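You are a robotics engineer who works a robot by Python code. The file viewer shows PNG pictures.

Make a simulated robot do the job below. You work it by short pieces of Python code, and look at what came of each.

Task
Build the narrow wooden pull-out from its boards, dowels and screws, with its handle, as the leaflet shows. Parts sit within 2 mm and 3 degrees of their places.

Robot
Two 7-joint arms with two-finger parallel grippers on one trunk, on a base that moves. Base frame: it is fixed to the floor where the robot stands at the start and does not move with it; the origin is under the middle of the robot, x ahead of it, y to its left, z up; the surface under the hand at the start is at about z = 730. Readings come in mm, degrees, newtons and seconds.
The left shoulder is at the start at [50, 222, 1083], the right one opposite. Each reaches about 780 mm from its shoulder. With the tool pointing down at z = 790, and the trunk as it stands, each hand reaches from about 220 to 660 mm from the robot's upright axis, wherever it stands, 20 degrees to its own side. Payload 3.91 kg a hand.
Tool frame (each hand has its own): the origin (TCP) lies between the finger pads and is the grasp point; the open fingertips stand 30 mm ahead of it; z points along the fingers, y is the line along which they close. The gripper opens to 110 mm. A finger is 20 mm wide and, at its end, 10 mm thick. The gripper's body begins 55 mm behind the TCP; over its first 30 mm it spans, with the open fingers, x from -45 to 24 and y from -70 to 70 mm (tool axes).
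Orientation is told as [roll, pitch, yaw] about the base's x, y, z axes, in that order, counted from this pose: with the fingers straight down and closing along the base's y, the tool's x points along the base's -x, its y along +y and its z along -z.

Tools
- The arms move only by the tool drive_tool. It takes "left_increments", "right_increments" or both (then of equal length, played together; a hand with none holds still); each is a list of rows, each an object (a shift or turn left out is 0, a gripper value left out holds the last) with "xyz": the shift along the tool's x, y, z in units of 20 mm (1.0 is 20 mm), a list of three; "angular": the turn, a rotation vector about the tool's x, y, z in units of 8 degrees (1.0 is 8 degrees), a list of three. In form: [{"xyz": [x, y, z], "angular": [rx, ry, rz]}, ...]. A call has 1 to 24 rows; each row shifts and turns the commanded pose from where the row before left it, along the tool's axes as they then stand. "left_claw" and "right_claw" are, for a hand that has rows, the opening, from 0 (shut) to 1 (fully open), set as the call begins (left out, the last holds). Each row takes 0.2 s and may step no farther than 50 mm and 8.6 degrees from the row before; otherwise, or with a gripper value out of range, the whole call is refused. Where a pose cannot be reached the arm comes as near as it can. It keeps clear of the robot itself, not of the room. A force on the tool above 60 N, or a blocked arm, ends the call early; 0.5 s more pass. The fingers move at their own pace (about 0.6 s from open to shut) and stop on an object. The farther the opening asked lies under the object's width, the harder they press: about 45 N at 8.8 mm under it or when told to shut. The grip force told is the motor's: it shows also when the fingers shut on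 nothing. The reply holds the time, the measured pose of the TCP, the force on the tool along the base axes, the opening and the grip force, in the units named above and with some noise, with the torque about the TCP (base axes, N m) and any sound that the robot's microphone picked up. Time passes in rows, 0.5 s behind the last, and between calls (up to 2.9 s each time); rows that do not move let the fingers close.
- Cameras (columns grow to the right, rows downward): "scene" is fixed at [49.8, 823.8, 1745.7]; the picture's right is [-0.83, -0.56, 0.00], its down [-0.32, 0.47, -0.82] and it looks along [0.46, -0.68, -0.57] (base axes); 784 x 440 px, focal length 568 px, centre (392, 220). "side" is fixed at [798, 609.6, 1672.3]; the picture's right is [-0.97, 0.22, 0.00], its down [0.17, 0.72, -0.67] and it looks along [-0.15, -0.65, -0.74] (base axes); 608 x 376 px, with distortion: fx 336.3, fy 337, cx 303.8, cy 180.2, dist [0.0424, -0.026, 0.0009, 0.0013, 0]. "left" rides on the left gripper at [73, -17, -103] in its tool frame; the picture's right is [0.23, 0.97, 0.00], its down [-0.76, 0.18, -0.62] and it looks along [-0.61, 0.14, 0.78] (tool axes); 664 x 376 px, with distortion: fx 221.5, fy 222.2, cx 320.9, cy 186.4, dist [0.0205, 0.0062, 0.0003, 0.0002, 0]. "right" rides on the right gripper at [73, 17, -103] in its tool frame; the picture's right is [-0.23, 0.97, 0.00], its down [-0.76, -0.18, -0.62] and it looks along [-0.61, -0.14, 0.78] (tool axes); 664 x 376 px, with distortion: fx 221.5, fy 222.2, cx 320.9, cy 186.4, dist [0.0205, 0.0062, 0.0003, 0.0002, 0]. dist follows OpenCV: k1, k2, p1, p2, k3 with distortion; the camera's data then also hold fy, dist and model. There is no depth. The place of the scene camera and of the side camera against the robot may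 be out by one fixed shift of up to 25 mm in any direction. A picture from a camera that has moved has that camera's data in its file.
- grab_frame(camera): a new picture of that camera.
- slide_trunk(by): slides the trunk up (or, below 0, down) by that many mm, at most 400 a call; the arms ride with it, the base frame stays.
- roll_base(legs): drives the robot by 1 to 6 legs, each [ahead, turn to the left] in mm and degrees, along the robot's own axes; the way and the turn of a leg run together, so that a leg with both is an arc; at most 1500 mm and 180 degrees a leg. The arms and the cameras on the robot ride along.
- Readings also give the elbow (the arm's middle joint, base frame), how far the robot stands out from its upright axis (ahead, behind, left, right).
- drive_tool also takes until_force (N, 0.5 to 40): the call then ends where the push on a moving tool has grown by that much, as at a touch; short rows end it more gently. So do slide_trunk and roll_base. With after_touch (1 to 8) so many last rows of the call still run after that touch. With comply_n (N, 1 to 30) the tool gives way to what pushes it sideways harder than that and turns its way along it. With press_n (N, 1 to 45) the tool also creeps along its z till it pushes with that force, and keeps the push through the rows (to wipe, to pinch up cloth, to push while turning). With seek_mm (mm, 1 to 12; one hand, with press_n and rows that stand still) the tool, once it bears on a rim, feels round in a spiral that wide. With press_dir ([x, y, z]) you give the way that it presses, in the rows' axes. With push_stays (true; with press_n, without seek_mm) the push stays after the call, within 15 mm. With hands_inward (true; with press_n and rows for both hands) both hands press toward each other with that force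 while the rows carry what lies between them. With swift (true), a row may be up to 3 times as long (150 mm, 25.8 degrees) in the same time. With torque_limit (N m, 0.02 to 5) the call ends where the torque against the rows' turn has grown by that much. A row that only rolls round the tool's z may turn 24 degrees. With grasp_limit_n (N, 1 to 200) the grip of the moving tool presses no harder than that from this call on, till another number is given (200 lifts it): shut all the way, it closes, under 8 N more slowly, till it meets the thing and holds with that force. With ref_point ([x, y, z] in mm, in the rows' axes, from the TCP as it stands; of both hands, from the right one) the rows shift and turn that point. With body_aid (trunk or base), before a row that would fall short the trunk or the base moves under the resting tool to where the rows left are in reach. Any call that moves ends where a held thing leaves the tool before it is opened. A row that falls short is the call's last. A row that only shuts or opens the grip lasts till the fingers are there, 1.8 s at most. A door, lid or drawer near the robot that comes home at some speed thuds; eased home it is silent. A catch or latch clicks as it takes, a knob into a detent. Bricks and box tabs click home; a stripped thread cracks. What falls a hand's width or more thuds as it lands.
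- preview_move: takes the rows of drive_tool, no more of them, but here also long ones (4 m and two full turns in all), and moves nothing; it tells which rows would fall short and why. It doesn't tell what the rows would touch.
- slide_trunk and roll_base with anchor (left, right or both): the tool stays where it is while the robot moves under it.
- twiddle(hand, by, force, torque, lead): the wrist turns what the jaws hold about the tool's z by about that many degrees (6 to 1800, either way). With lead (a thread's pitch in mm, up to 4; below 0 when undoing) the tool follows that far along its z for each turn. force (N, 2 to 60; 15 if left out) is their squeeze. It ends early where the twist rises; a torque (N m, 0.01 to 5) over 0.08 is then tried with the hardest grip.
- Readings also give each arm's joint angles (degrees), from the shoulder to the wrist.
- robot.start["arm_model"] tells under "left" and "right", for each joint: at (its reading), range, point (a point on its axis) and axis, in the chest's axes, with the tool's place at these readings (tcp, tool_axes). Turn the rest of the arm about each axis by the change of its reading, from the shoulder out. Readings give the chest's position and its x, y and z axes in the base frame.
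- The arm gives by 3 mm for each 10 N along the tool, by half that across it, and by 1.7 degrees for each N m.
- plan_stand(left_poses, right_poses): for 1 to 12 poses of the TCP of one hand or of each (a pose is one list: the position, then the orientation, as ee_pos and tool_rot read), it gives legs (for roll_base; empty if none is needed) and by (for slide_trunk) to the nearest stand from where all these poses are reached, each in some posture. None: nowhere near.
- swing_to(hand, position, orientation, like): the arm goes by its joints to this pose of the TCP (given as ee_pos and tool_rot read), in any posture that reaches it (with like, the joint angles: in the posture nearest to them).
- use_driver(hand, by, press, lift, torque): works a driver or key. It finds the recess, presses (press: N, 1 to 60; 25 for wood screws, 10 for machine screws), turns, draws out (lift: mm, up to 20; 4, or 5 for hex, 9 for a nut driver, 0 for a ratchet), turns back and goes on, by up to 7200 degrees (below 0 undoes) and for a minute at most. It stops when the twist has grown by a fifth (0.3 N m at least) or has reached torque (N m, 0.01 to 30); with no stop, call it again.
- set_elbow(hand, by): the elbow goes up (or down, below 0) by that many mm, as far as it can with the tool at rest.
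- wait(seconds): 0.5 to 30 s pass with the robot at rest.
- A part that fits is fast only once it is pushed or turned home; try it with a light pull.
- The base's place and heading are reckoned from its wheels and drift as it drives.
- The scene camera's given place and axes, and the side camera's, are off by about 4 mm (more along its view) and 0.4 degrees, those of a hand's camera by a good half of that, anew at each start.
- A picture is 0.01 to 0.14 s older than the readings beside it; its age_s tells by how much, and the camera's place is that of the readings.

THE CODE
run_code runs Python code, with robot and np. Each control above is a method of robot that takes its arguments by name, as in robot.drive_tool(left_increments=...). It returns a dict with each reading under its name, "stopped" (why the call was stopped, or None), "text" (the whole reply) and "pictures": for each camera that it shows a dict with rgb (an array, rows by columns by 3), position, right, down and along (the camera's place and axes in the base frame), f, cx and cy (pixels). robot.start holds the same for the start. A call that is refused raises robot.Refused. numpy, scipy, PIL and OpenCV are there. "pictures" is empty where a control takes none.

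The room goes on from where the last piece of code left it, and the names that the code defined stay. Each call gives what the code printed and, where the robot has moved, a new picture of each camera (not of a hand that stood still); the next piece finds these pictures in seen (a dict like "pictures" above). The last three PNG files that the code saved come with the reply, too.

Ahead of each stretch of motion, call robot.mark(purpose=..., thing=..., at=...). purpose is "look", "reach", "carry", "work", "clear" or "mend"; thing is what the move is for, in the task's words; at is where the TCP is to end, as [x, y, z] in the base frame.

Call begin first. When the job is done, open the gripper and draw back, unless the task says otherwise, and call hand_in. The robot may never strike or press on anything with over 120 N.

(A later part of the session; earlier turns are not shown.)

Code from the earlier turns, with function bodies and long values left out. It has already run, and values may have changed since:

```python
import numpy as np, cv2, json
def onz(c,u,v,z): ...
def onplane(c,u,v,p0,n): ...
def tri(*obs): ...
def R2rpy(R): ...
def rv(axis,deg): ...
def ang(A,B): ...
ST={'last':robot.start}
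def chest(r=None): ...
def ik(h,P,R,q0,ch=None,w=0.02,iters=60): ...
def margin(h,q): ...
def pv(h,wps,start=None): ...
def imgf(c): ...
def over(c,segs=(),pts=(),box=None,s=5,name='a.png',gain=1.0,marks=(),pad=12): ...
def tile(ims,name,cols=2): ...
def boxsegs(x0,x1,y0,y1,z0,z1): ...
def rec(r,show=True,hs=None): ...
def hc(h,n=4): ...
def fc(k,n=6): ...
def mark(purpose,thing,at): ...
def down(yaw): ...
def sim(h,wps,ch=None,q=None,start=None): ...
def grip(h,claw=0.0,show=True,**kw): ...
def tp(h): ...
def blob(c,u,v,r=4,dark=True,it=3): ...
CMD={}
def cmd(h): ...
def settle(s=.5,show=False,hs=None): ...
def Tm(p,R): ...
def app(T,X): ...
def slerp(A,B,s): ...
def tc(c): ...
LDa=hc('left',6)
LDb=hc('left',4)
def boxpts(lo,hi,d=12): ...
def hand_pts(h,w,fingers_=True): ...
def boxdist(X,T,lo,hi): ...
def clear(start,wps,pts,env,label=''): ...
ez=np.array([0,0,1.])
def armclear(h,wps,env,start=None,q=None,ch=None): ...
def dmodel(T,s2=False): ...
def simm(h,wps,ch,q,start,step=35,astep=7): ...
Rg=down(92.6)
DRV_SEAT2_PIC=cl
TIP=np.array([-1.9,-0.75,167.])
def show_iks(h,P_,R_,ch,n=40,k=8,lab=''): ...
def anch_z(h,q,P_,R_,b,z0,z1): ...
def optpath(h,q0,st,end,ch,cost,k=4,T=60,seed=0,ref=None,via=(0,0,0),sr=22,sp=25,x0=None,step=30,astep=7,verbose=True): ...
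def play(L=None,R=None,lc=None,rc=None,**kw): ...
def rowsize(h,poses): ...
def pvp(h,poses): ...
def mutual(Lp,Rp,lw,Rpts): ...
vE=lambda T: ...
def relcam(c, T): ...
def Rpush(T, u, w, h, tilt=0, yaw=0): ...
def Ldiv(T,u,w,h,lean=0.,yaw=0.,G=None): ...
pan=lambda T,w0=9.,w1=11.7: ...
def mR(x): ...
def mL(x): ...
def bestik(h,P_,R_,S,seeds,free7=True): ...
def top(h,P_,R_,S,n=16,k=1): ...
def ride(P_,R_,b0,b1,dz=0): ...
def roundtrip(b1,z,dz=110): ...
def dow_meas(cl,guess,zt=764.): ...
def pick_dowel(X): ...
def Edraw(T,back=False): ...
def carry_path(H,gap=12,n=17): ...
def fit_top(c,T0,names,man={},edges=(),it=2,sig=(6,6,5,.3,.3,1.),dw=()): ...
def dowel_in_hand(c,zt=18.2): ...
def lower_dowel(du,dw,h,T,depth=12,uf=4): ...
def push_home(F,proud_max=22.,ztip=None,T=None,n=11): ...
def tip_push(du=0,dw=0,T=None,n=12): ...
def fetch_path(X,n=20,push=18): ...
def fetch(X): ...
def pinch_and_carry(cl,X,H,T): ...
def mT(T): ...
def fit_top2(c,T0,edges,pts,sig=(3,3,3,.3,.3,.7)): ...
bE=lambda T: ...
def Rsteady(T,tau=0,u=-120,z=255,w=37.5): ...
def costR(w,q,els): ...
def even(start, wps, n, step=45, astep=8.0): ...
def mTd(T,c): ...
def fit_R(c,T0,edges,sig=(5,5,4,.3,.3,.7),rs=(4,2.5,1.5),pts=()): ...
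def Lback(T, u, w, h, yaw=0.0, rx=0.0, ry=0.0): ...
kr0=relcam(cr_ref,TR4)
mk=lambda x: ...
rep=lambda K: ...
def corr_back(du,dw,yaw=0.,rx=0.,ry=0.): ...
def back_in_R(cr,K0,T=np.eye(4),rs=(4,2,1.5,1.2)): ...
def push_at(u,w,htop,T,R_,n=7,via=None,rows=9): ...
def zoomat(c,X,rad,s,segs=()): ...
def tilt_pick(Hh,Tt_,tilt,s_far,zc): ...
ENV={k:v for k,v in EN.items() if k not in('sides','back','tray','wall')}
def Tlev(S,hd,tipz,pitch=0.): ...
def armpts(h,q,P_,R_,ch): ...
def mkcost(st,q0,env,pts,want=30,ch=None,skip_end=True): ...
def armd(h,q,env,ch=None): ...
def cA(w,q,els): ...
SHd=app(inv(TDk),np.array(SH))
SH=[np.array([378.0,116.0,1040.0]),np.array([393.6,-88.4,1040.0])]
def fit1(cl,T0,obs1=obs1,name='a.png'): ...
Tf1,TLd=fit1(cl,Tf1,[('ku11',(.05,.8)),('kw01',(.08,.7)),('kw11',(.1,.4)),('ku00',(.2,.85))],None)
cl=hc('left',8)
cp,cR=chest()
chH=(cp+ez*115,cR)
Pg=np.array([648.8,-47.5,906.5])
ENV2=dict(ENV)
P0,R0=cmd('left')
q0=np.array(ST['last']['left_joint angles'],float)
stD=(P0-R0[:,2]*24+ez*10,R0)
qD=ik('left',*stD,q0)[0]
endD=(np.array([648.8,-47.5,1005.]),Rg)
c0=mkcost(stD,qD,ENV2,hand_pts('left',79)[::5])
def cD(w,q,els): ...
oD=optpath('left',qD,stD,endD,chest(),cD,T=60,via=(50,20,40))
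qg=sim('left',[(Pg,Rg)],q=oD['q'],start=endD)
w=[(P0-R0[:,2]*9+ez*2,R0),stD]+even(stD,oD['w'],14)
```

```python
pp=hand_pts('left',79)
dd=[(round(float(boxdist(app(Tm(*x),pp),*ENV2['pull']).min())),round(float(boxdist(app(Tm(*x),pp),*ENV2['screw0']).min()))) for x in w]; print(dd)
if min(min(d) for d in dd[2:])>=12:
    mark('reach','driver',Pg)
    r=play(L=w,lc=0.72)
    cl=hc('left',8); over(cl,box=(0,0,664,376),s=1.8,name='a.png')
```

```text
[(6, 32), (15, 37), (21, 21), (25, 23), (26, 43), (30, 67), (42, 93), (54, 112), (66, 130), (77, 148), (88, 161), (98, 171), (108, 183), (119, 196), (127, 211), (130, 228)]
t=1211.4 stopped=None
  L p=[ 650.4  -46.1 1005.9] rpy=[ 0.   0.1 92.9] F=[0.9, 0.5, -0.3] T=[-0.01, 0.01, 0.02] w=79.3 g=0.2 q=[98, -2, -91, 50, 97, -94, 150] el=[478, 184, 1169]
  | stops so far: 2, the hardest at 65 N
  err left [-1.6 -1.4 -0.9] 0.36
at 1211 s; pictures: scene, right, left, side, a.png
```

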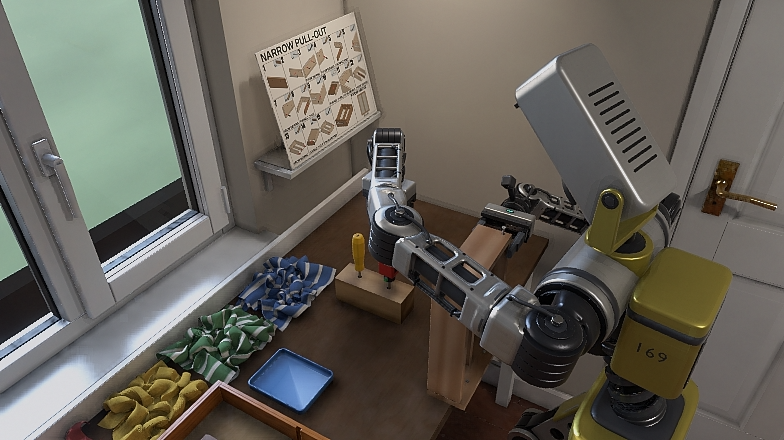

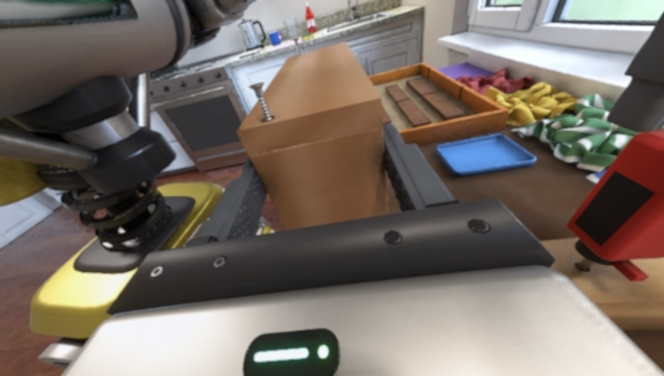

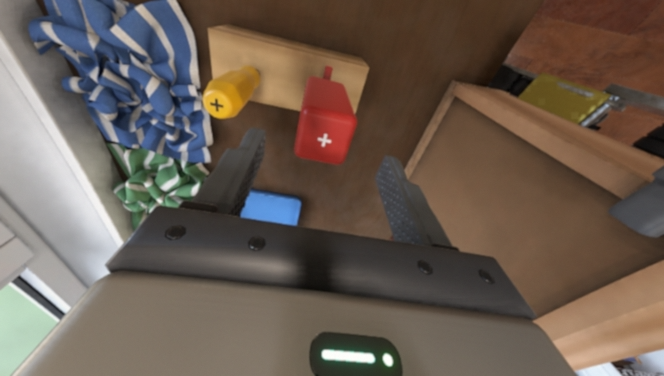

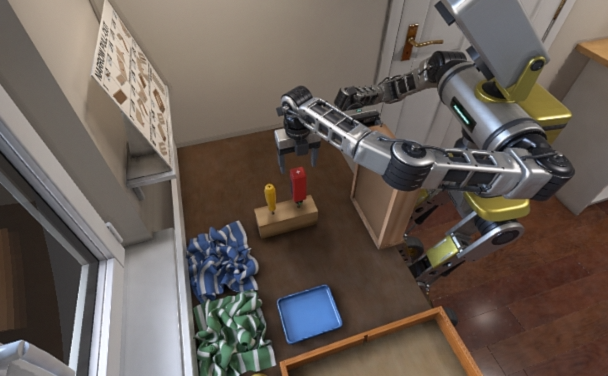

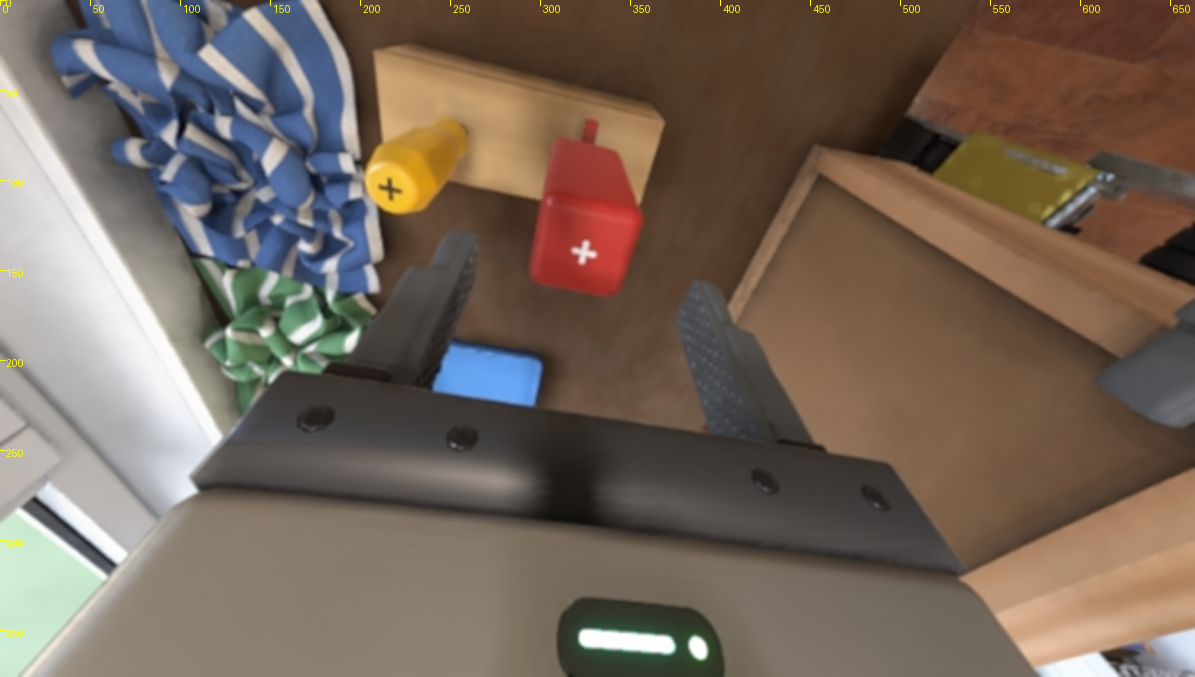

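```python
pm=blob(cl,324.3,140.3,8,dark=False); print(pm,[onz(cl,*pm,z).round(1) for z in(953,957,961)])
i1=over(cl,box=(285,55,365,175),s=7,name='a.png',segs=[[np.r_[onz(cl,*pm,957)[:2],957],np.r_[onz(cl,*pm,957)[:2],799]]])
import types
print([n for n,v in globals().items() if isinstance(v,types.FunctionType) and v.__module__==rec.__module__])
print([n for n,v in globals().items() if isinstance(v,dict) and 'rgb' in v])
```

```text
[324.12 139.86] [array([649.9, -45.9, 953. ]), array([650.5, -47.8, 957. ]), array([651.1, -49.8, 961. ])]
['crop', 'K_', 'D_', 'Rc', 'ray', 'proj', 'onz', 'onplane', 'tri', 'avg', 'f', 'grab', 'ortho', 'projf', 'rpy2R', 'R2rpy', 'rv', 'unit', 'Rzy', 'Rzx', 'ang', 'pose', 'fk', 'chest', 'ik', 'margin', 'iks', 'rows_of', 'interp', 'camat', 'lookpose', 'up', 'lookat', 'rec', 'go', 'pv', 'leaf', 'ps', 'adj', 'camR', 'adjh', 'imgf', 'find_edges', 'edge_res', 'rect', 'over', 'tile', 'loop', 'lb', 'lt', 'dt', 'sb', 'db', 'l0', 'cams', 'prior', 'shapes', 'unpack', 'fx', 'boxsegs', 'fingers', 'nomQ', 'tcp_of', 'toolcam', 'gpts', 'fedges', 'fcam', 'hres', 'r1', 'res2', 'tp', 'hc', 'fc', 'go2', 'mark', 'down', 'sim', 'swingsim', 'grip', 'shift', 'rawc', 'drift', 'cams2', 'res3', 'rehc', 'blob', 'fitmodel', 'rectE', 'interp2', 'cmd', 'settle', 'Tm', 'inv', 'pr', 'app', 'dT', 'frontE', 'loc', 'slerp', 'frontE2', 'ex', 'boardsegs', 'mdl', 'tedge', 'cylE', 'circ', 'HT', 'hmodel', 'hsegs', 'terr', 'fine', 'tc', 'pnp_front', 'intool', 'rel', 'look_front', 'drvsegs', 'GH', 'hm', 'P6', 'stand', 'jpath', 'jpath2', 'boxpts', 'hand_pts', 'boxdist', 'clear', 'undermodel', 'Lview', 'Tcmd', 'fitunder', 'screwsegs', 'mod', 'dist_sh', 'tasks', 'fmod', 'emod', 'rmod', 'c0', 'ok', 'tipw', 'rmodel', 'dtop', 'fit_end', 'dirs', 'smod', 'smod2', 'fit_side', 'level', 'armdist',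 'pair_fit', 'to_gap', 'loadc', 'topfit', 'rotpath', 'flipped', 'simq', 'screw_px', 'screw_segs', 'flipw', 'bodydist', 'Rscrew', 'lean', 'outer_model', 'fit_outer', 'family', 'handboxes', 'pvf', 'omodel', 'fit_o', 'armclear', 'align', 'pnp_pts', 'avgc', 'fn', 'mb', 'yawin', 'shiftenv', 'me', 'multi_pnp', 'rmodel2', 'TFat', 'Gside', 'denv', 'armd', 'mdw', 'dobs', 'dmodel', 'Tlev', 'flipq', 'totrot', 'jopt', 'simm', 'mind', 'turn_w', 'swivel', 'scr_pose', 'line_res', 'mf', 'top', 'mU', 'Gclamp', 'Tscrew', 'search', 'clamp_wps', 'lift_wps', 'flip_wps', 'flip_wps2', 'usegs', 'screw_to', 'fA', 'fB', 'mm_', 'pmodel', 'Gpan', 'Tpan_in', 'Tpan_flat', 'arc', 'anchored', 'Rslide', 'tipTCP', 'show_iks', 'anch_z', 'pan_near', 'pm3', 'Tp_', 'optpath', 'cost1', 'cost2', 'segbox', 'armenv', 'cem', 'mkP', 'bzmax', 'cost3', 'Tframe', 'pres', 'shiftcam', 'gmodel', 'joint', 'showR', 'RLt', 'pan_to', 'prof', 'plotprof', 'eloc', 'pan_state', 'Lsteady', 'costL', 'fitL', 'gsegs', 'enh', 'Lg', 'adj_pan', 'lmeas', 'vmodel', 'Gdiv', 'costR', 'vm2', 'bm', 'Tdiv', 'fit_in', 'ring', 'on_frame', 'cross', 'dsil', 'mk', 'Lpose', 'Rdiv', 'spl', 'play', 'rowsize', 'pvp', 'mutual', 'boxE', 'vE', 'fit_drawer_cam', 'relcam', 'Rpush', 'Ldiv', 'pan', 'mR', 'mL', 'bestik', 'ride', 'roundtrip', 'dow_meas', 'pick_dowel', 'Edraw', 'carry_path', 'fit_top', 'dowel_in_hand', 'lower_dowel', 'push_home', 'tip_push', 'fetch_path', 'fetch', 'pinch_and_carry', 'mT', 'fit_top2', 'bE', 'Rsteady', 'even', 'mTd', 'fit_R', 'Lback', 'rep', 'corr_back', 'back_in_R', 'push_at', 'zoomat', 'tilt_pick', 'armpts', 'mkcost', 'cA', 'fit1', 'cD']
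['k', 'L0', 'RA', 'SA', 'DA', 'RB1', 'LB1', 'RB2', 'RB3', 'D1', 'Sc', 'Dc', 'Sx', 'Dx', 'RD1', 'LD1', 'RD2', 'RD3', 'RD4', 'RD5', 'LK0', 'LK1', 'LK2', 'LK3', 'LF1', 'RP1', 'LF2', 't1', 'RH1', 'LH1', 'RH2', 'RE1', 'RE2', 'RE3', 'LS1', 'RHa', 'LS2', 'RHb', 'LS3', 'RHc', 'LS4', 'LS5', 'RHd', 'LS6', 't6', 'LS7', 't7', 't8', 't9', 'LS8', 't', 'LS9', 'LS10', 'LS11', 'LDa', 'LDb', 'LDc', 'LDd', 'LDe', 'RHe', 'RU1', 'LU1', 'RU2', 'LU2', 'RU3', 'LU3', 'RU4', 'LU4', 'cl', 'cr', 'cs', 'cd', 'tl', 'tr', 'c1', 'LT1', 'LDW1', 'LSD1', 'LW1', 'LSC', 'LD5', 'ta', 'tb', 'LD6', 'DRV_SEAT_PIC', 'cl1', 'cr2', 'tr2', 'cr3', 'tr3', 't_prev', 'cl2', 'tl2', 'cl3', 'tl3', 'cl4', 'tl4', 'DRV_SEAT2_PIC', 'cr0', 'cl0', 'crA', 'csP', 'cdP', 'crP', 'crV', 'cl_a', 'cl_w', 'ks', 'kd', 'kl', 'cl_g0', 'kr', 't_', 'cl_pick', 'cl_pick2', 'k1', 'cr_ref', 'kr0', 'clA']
at 1211 s; pictures: a.png
```

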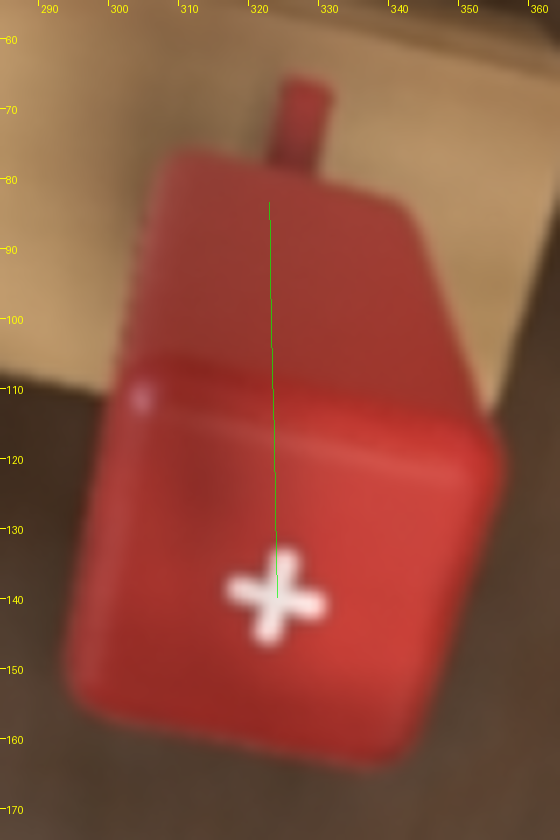

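```python
ims=[]
for n in('LDa','LDb','LD5','LD6','DRV_SEAT_PIC','DRV_SEAT2_PIC'):
    c=globals()[n]; print(n,c.get('tcp',(np.zeros(3),))[0].round(1), R2rpy(c['tcp'][1]).round(1) if 'tcp' in c else None); ims.append(over(c,box=(150,0,500,260),s=1.6,name=None))
tile(ims,'a.png',3)
```

```text
LDa [ 651.5  -47.2 1009.2] [ -0.2  -0.1 -86.1]
LDb [651.8 -40.5 969. ] [ -0.2  -0.1 -86. ]
LD5 [ 640.1  -48.  1018.3] [  0.1   0.1 -87.2]
LD6 [ 651.7  -48.4 1001.9] [  0.2  -0.2 -87.3]
DRV_SEAT_PIC [646.6 -47.8 907.8] [  0.1  -0.9 -87.4]
DRV_SEAT2_PIC [648.5 -48.6 906.1] [ 0.1  0.3 92.5]
at 1211 s; pictures: a.png
```

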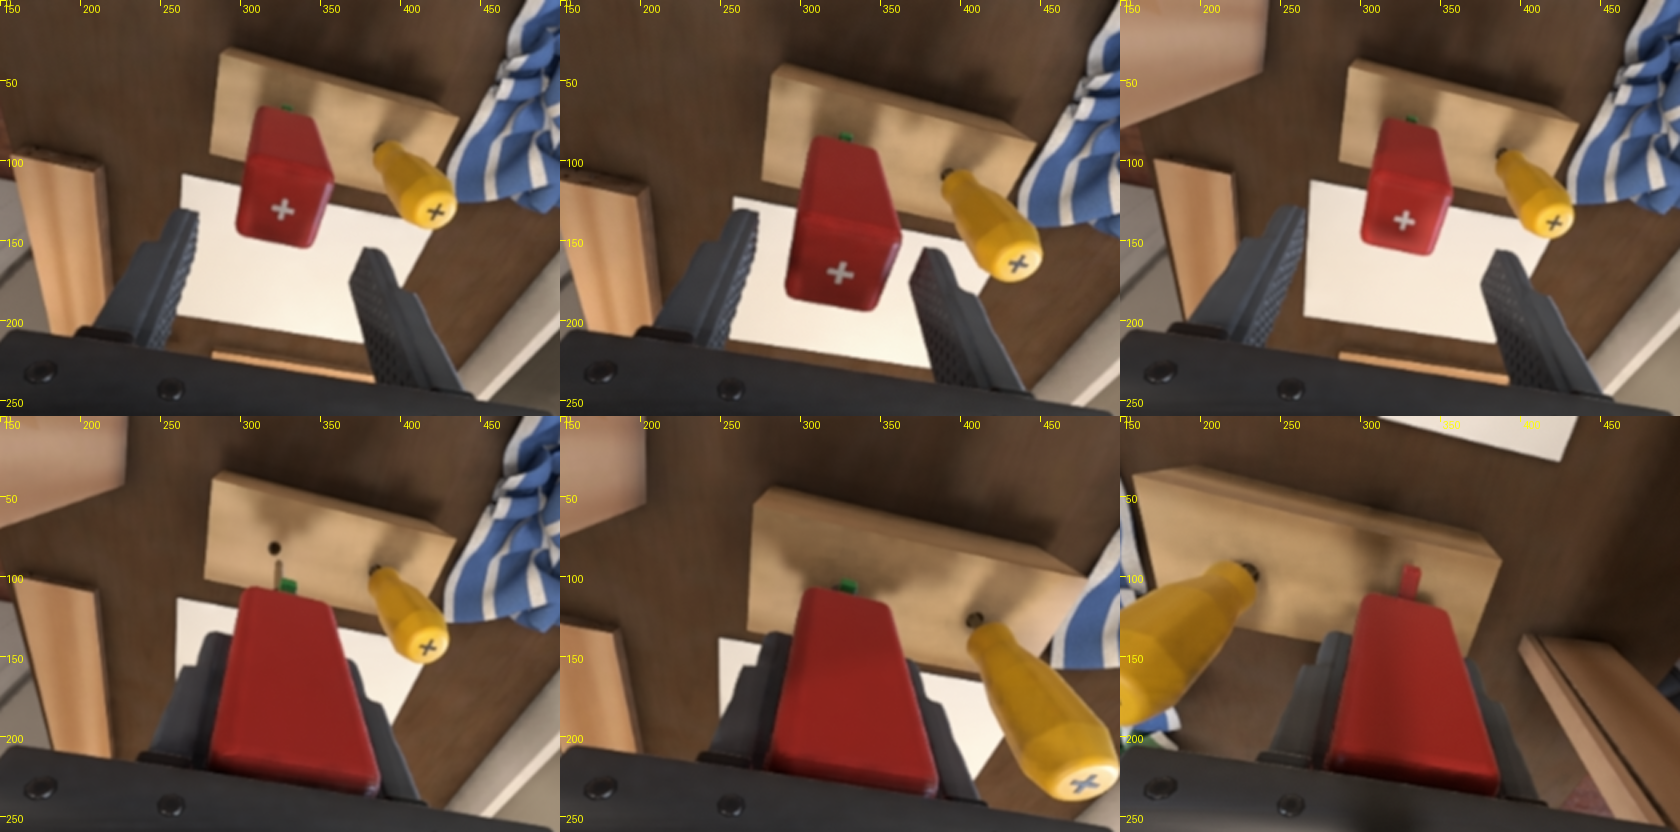

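```python
a=blob(LDa,326.5,130.3,8,dark=False); b=blob(LDb,325,170,9,dark=False); X,e=tri((LDa,*a),(LDb,*b)); print(X.round(1),e)
print(onz(cl,*pm,X[2]).round(1))
# width check: the top's outline
for z in(953,957): print(z,np.linalg.norm(onz(cl,296.5,133,z-3)-onz(cl,351,143,z-3)).round(1),np.linalg.norm(onz(LDa,299.5,124,z-3)-onz(LDa,353,134,z-3)).round(1))
cs=fc('side'); cs2=fc('scene'); cr=hc('right',8)
Pd=np.r_[onz(cl,*pm,X[2])[:2],0]
segs=[app(Tm(Pd,rv(ez,2.6)),s) for s in boxsegs(-22,22,-22,22,845,X[2])]
tile([over(cl,segs=segs,box=(285,55,365,175),s=6,name=None),over(cr,segs=segs,box=(560,110,664,290),s=4,name=None)],'a.png')
```

```text
[650.8 -37.2 962.1] [0.4, 0.4]
[651.2 -50.3 962.1]
953 42.9 41.9
957 41.8 40.8
at 1211 s; pictures: a.png
```

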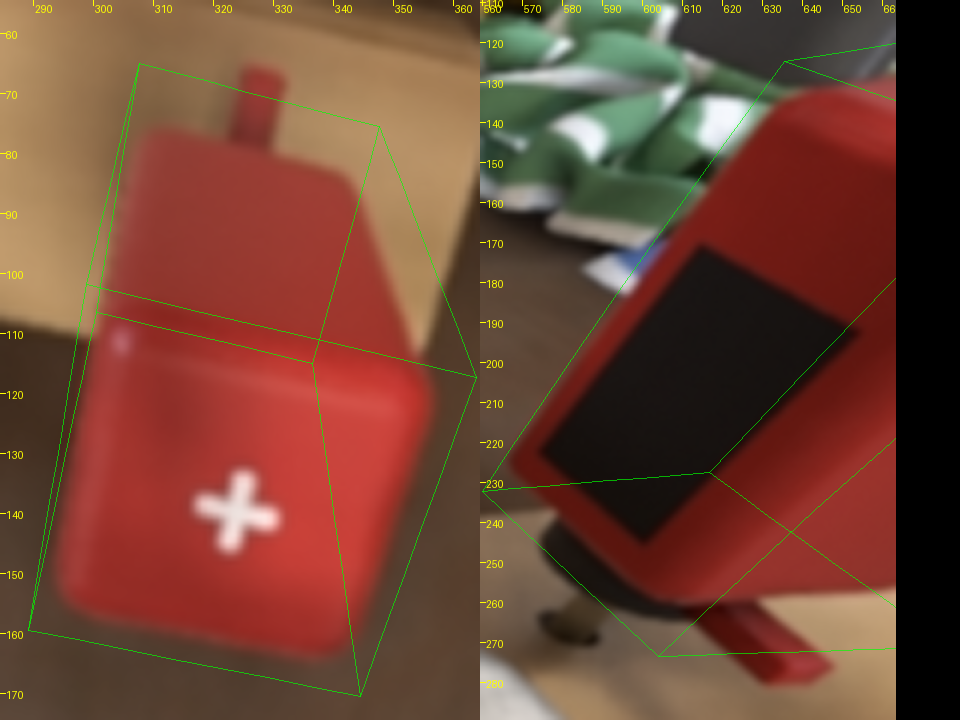

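```python
Pg=np.array([650.0,-46.3,906.5]); Pn,Rn=cl['tcp']; P0,R0=cmd('left'); d=Pg-Pn; R1=Rg@Rn.T@R0; print(d.round(1))
w=[(P0+d*np.array([min(1,s*2),min(1,s*2),s]),R1) for s in(.2,.48,.74,.91,1)]
r=play(L=w)
cl=hc('left',8); t=tc(cl); cr=hc('right',8)
tile([over(cl,box=(230,60,420,240),s=4,name=None),over(cr,box=(540,60,664,290),s=3,name=None)],'a.png')
```

```text
[ -0.4  -0.2 -99.4]
t=1212.7 stopped=None
  L p=[649.3 -46.3 905.4] rpy=[ 0.1  0.2 92.5] F=[-0.2, 0.3, -0.3] T=[0.05, -0.02, -0.01] w=79.3 g=0.0 q=[90, -2, -96, 53, 94, -85, 151] el=[481, 189, 1118]
  | stops so far: 2, the hardest at 65 N
  err left [-0.8 -1.4  0.1] 0.37
at 1213 s; pictures: scene, left, side, a.png
```

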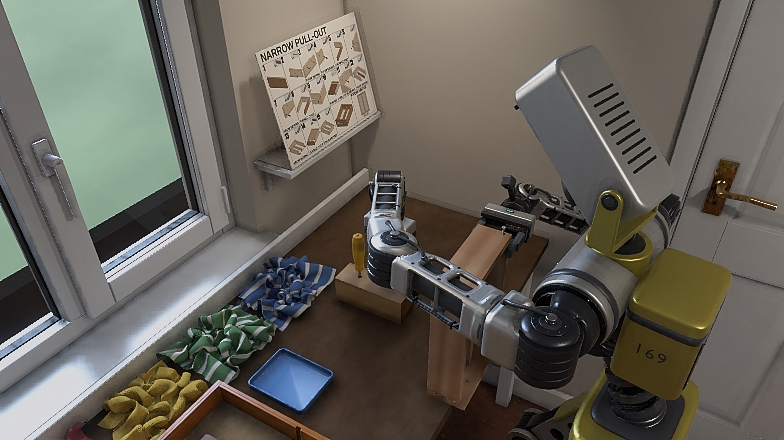

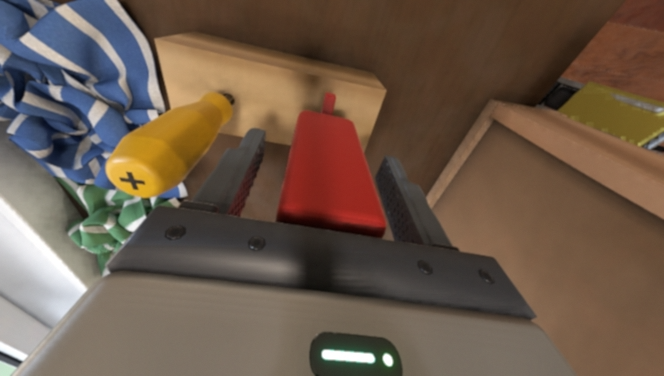

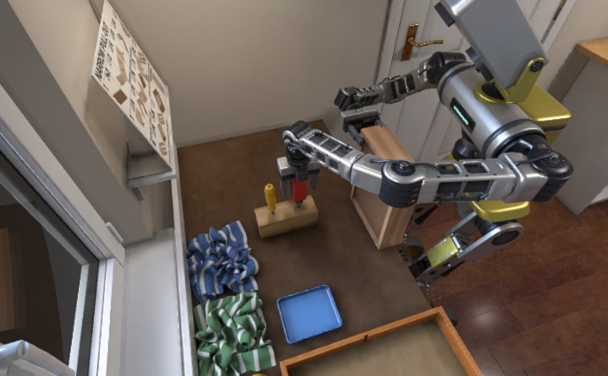

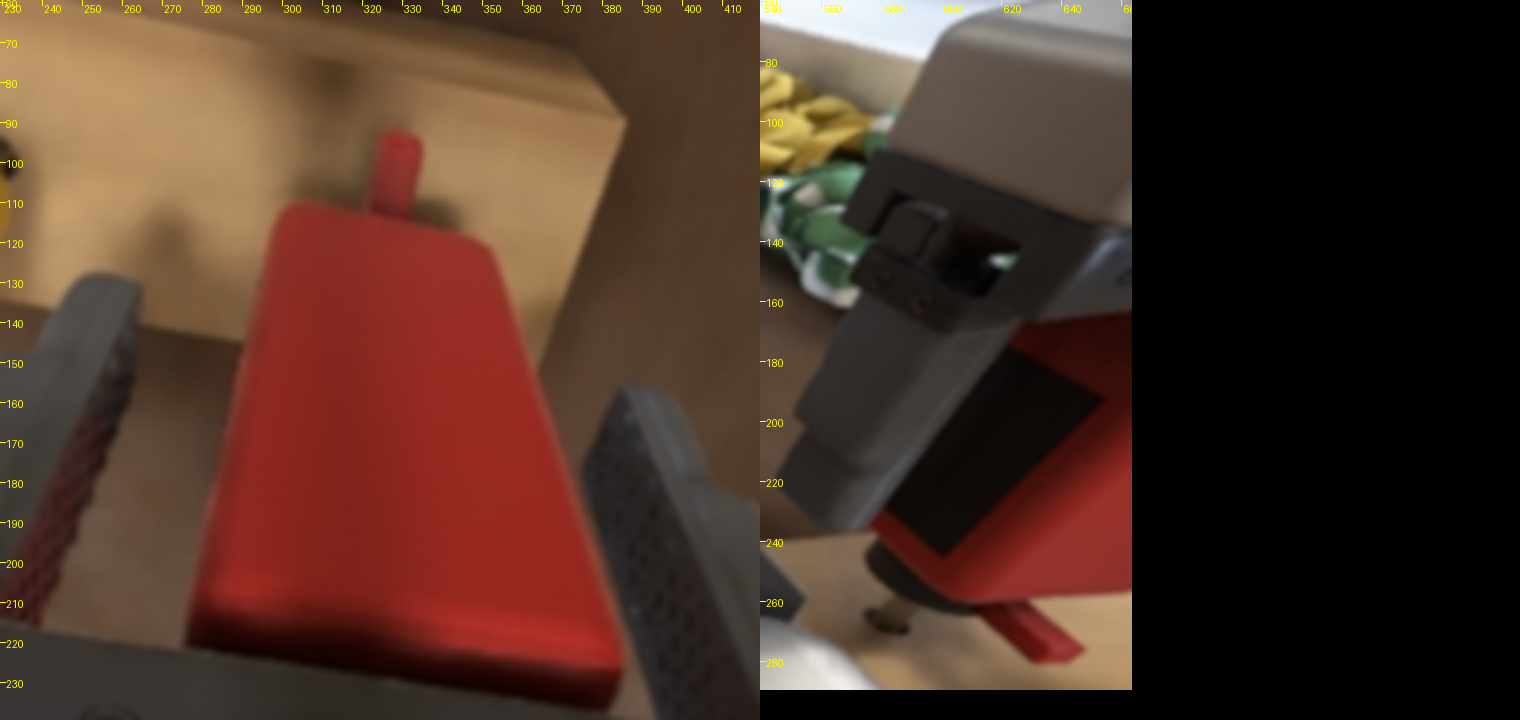

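```python
P0,R0=cmd('left'); P1=P0-R0[:,1]*1.0
r=play(L=[(P1,R0)]*4,lc=0.0,grasp_limit_n=200)
cl=hc('left',8); DRV_SEAT3_PIC=cl; SEAT3=(cmd('left'),cl['tcp'],chest(),np.array(ST['last']['left_joint angles']))
tile([over(cl,box=(230,60,420,240),s=3.5,name=None),over(DRV_SEAT2_PIC,box=(230,60,420,240),s=3.5,name=None)],'a.png')
```

```text
t=1214.1 stopped=None
  L p=[651.3 -45.4 906.3] rpy=[-0.1  0.1 92.5] F=[-0.1, -0.5, 0.4] T=[-0.02, -0.03, 0.0] w=41.9 g=44.9 q=[90, -2, -96, 52, 94, -85, 150] el=[484, 187, 1117]
  | stops so far: 2, the hardest at 65 N
  err left [-1.8 -2.3 -0.7] 0.35
at 1214 s; pictures: scene, left, side, a.png
```

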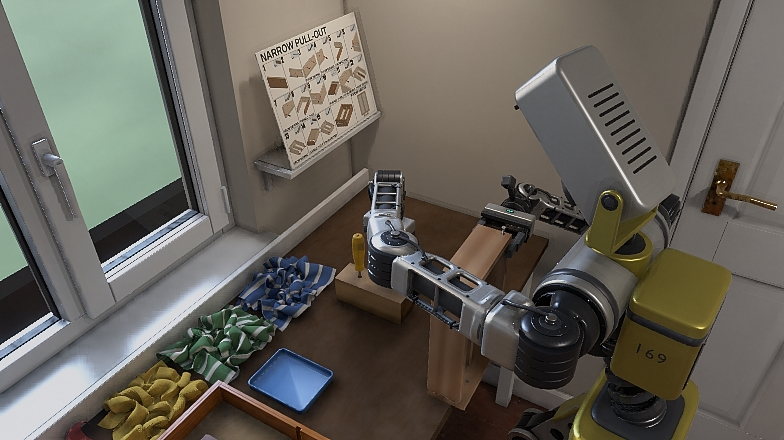

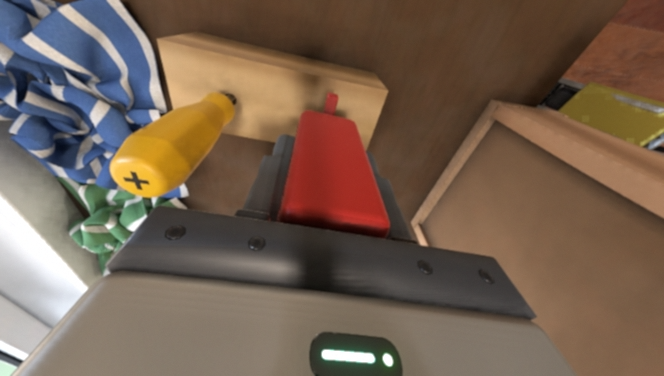

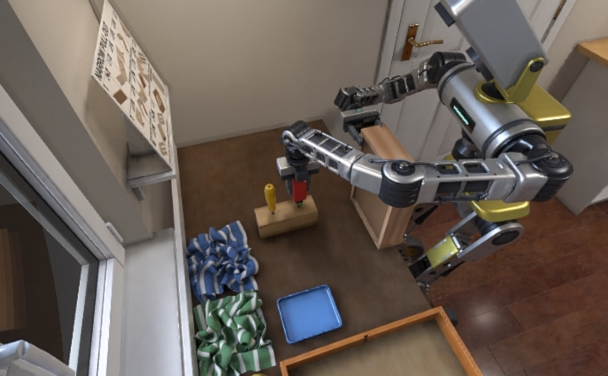

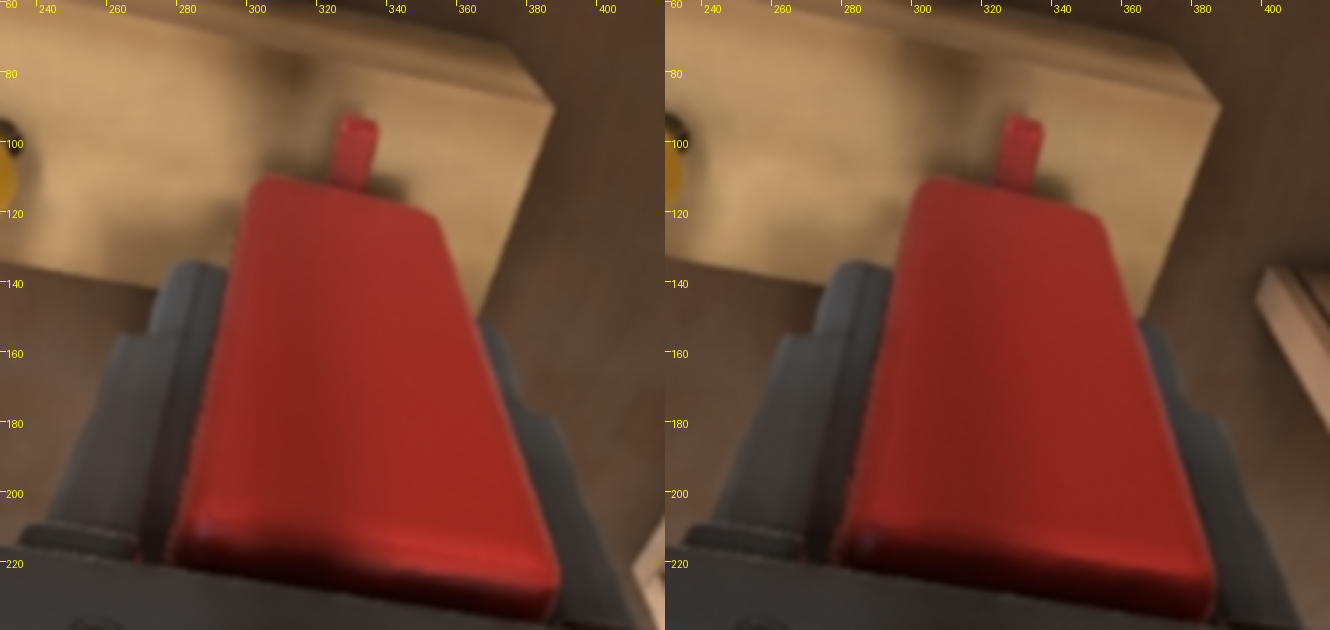

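```python
mark('carry','driver',SH[1]+ez*188)
P0,R0=cmd('left')
r=play(L=[(P0+ez*s,R0) for s in(6,20,42,66,88,102)])
cl=hc('left',8); DRV_UP3=(cl,cmd('left'))
over(cl,box=(270,40,390,140),s=8,name='a.png')
b=ST['last']['robot x, y, heading']; qr=np.array(ST['last']['right_joint angles'],float); cp,cR=chest()
bb=(cp[0],cp[1],np.degrees(np.arctan2(cR[1,0],cR[0,0])))
for dz in(80,100,114):
    q,e,el=anch_z('right',qr,*tp('right'),bb,cp[2],cp[2]+dz); print(dz,q.round(),round(e,1),el.round(),margin('right',q).min().round())
print(ST['last']['trunk travel left (down, up)'])
```

```text
t=1215.7 stopped=None
  L p=[ 651.6  -45.9 1008.6] rpy=[ 0.1  0.1 92.4] F=[-0.6, 0.4, -3.5] T=[0.0, 0.0, 0.03] w=41.9 g=45.4 q=[100, -2, -92, 50, 99, -94, 149] el=[480, 184, 1169]
  | stops so far: 2, the hardest at 65 N
  err left [-2.2 -1.8 -1. ] 0.3
80 [  2.  41. -18. 114. -53.  70. -80.] 0.0 [ 170. -398.  974.] 30.0
100 [  1.  40. -19. 111. -54.  71. -83.] 0.0 [ 167. -392.  990.] 33.0
114 [  1.  39. -19. 109. -54.  72. -86.] 0.0 [ 165. -389. 1001.] 35.0
[-366.0, 117.0]
at 1216 s; pictures: scene, left, side, a.png
```

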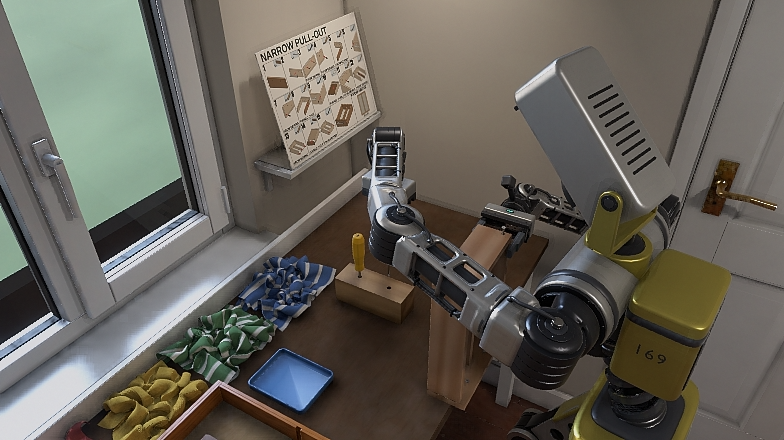

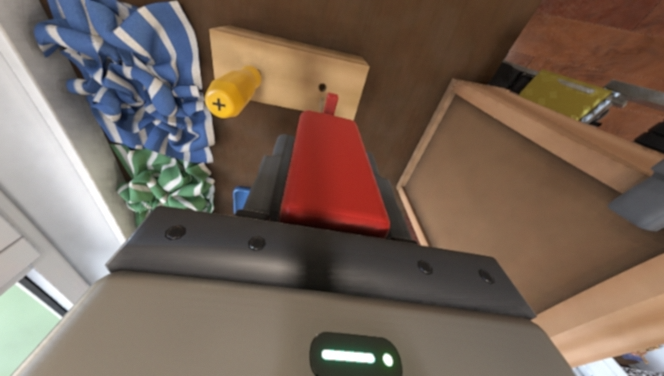

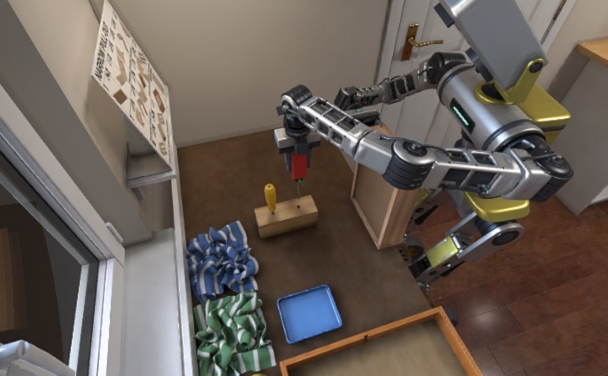

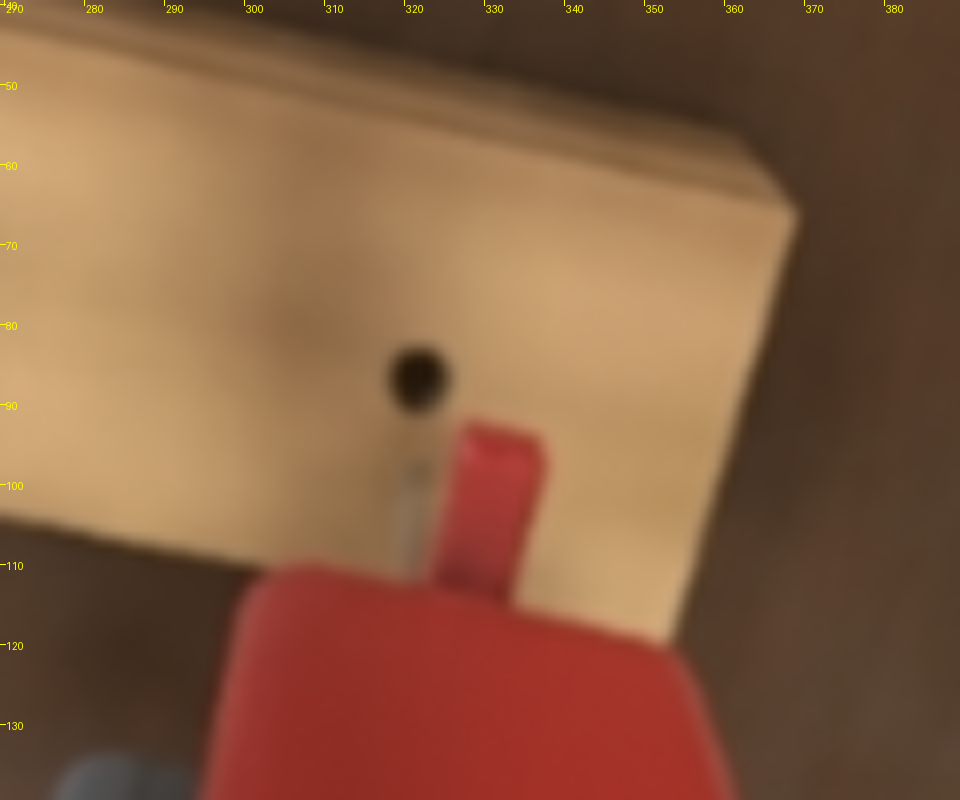

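```python
r=rec(robot.slide_trunk(by=112,anchor='right')); CMD.clear()
r=settle(.5); print(r['right_mean force'],r['left_mean force'],r['chest position'])
cr=hc('right',8); k=dict(kr0); k['rgb']=cr['rgb']; k['rgbf']=imgf(cr)
E=dmodel(np.eye(4)); over(k,segs=[v for n,v in E.items() if n in('ku11','ku01','kw01','kw00','kw11')],pts=list(SHd),box=(220,30,410,180),s=5,name='a.png')
```

```text
t=1217.9 stopped=None
  L p=[ 651.3  -45.1 1119.7] rpy=[-0.   0.1 92.4] F=[-0.2, -0.7, -3.9] T=[0.0, 0.0, 0.02] w=41.9 g=44.9 q=[99, -2, -92, 50, 99, -94, 149] el=[478, 184, 1283]
  R p=[ 419.7  -99.6 1005.7] rpy=[176.6  89.7  91.4] F=[0.7, -0.2, 4.0] T=[0.06, -0.02, 0.08] w=74.6 g=45.6 q=[0, 39, -19, 109, -54, 72, -86] el=[163, -390, 1001]
  | stops so far: 2, the hardest at 65 N
[0.49, -0.57, 3.47] [0.05, 0.29, -3.24] [123.6, 21.0, 1235.9]
at 1218 s; pictures: scene, left, side, a.png
```

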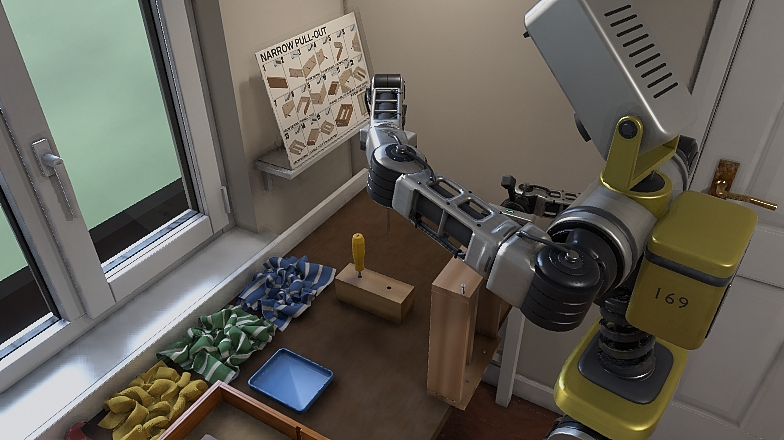

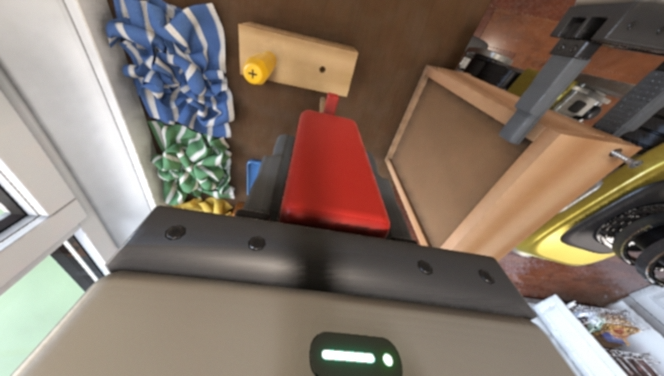

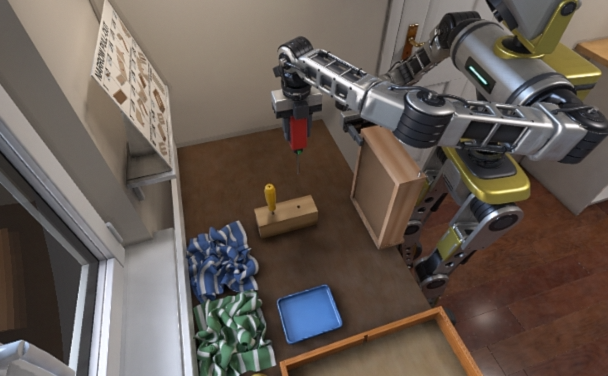

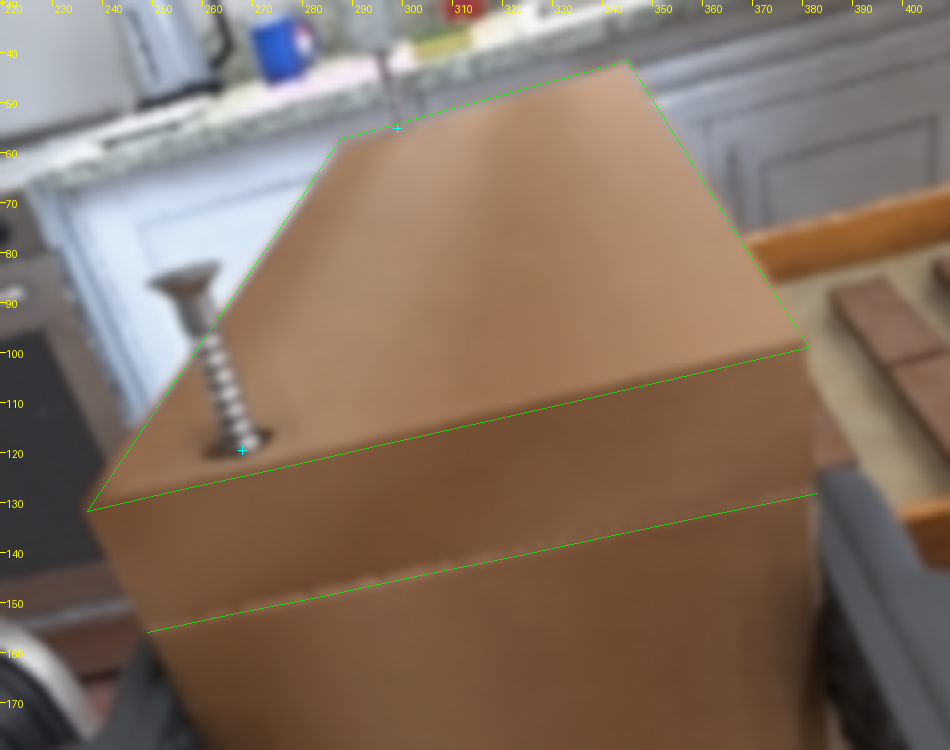

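```python
TIP=np.array([-2.2,-0.7,167.])
hd2=onplane(k,256.0,84.5,[-102.5,0,0],[1,0,0]); print('head2',hd2.round(1))
Rd=down(50); H2=SH[1]+ez*(hd2[2]-295); Ph=H2+ez*15-Rd@TIP
P0,R0=cmd('left')
wps=[(np.array([615,-52,1190.]),slerp(R0,Rd,.3)),(np.array([530,-66,1245.]),slerp(R0,Rd,.65)),(np.array([440,-81,1255.]),slerp(R0,Rd,.92)),(Ph,Rd)]
w=even(cmd('left'),wps,11); w=w[:-1]+[((w[-2][0]+3*Ph)/4,Rd),w[-1]]; print(rowsize('left',w),pvp('left',w))
drvpts=np.vstack([boxpts((-24,-22,-50),(20,22,55)),np.c_[np.full(12,-2),np.zeros(12),np.linspace(55,167,12)]])
ENV3={k_:v for k_,v in ENV2.items() if k_!='red'}
clear(cmd('left'),w,np.vstack([drvpts,hand_pts('left',42)]),ENV3,'driver'); qq=armclear('left',w,ENV3)
Ph1=SH[0]+ez*30-Rd@TIP; sim('left',[(Ph1,Rd),(Ph1-ez*32,Rd)],q=qq,start=w[-1])
```

```text
head2 [-102.5   58.3  313. ]
(np.float64(29.8), np.float64(5.0)) every row is in reach
  clear driver {'pull': (33, [392, -90, 1240]), 'right_fing': (57, [392, -90, 1240]), 'screw1': (16, [392, -90, 1240])}
  arm axis {} [ 115.   -3.  -74.   93.  116. -102.  156.] [ 454.  184. 1364.]
  sim left q [ 106.   37.  -67.  132.  123. -104.  157.] err 0.0 minmargin 8 elbow [ 439.  384. 1313.] y 212.0 384.0 zmin 1313.0
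at 1218 s; pictures: scene, side
```

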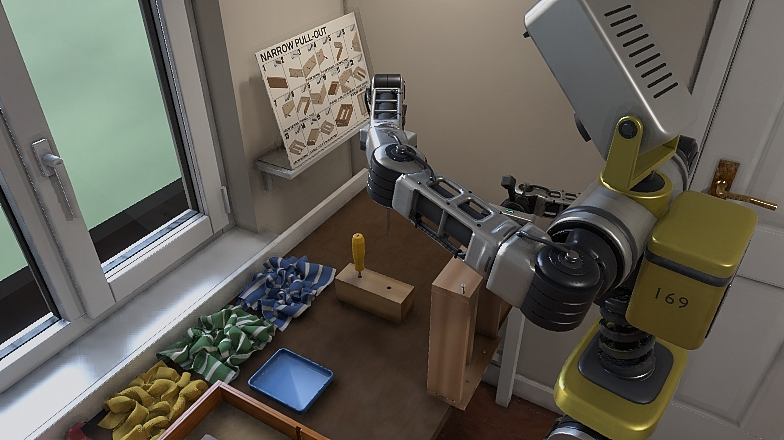

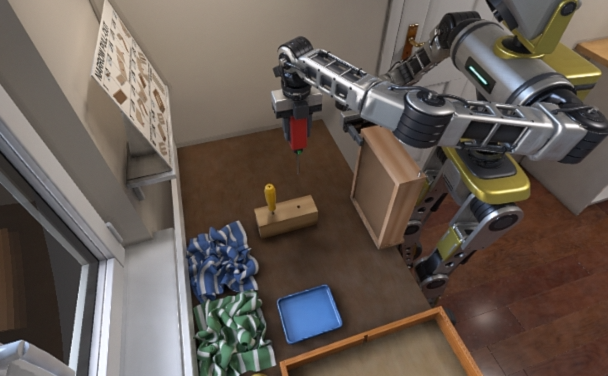

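```python
r=play(L=w)
cl=hc('left',8); cr=hc('right',8); k=dict(kr0); k['rgb']=cr['rgb']; k['rgbf']=imgf(cr)
i1=over(cl,box=(290,60,360,125),s=10,name=None,pts=[H2,app(Tm(*cl['tcp']),TIP)]); i2=over(k,box=(205,10,305,135),s=5.2,name=None); tile([i1,i2],'a.png')
```

```text
t=1221.2 stopped=None
  L p=[ 390.6  -90.1 1239.1] rpy=[-0.1 -0.  50. ] F=[1.3, -0.6, -3.9] T=[0.01, -0.02, -0.01] w=41.9 g=44.6 q=[121, -2, -81, 93, 121, -95, 153] el=[440, 192, 1387]
  | stops so far: 2, the hardest at 65 N
  err left [1.1 0.4 0.9] 0.11
at 1221 s; pictures: scene, left, side, a.png
```

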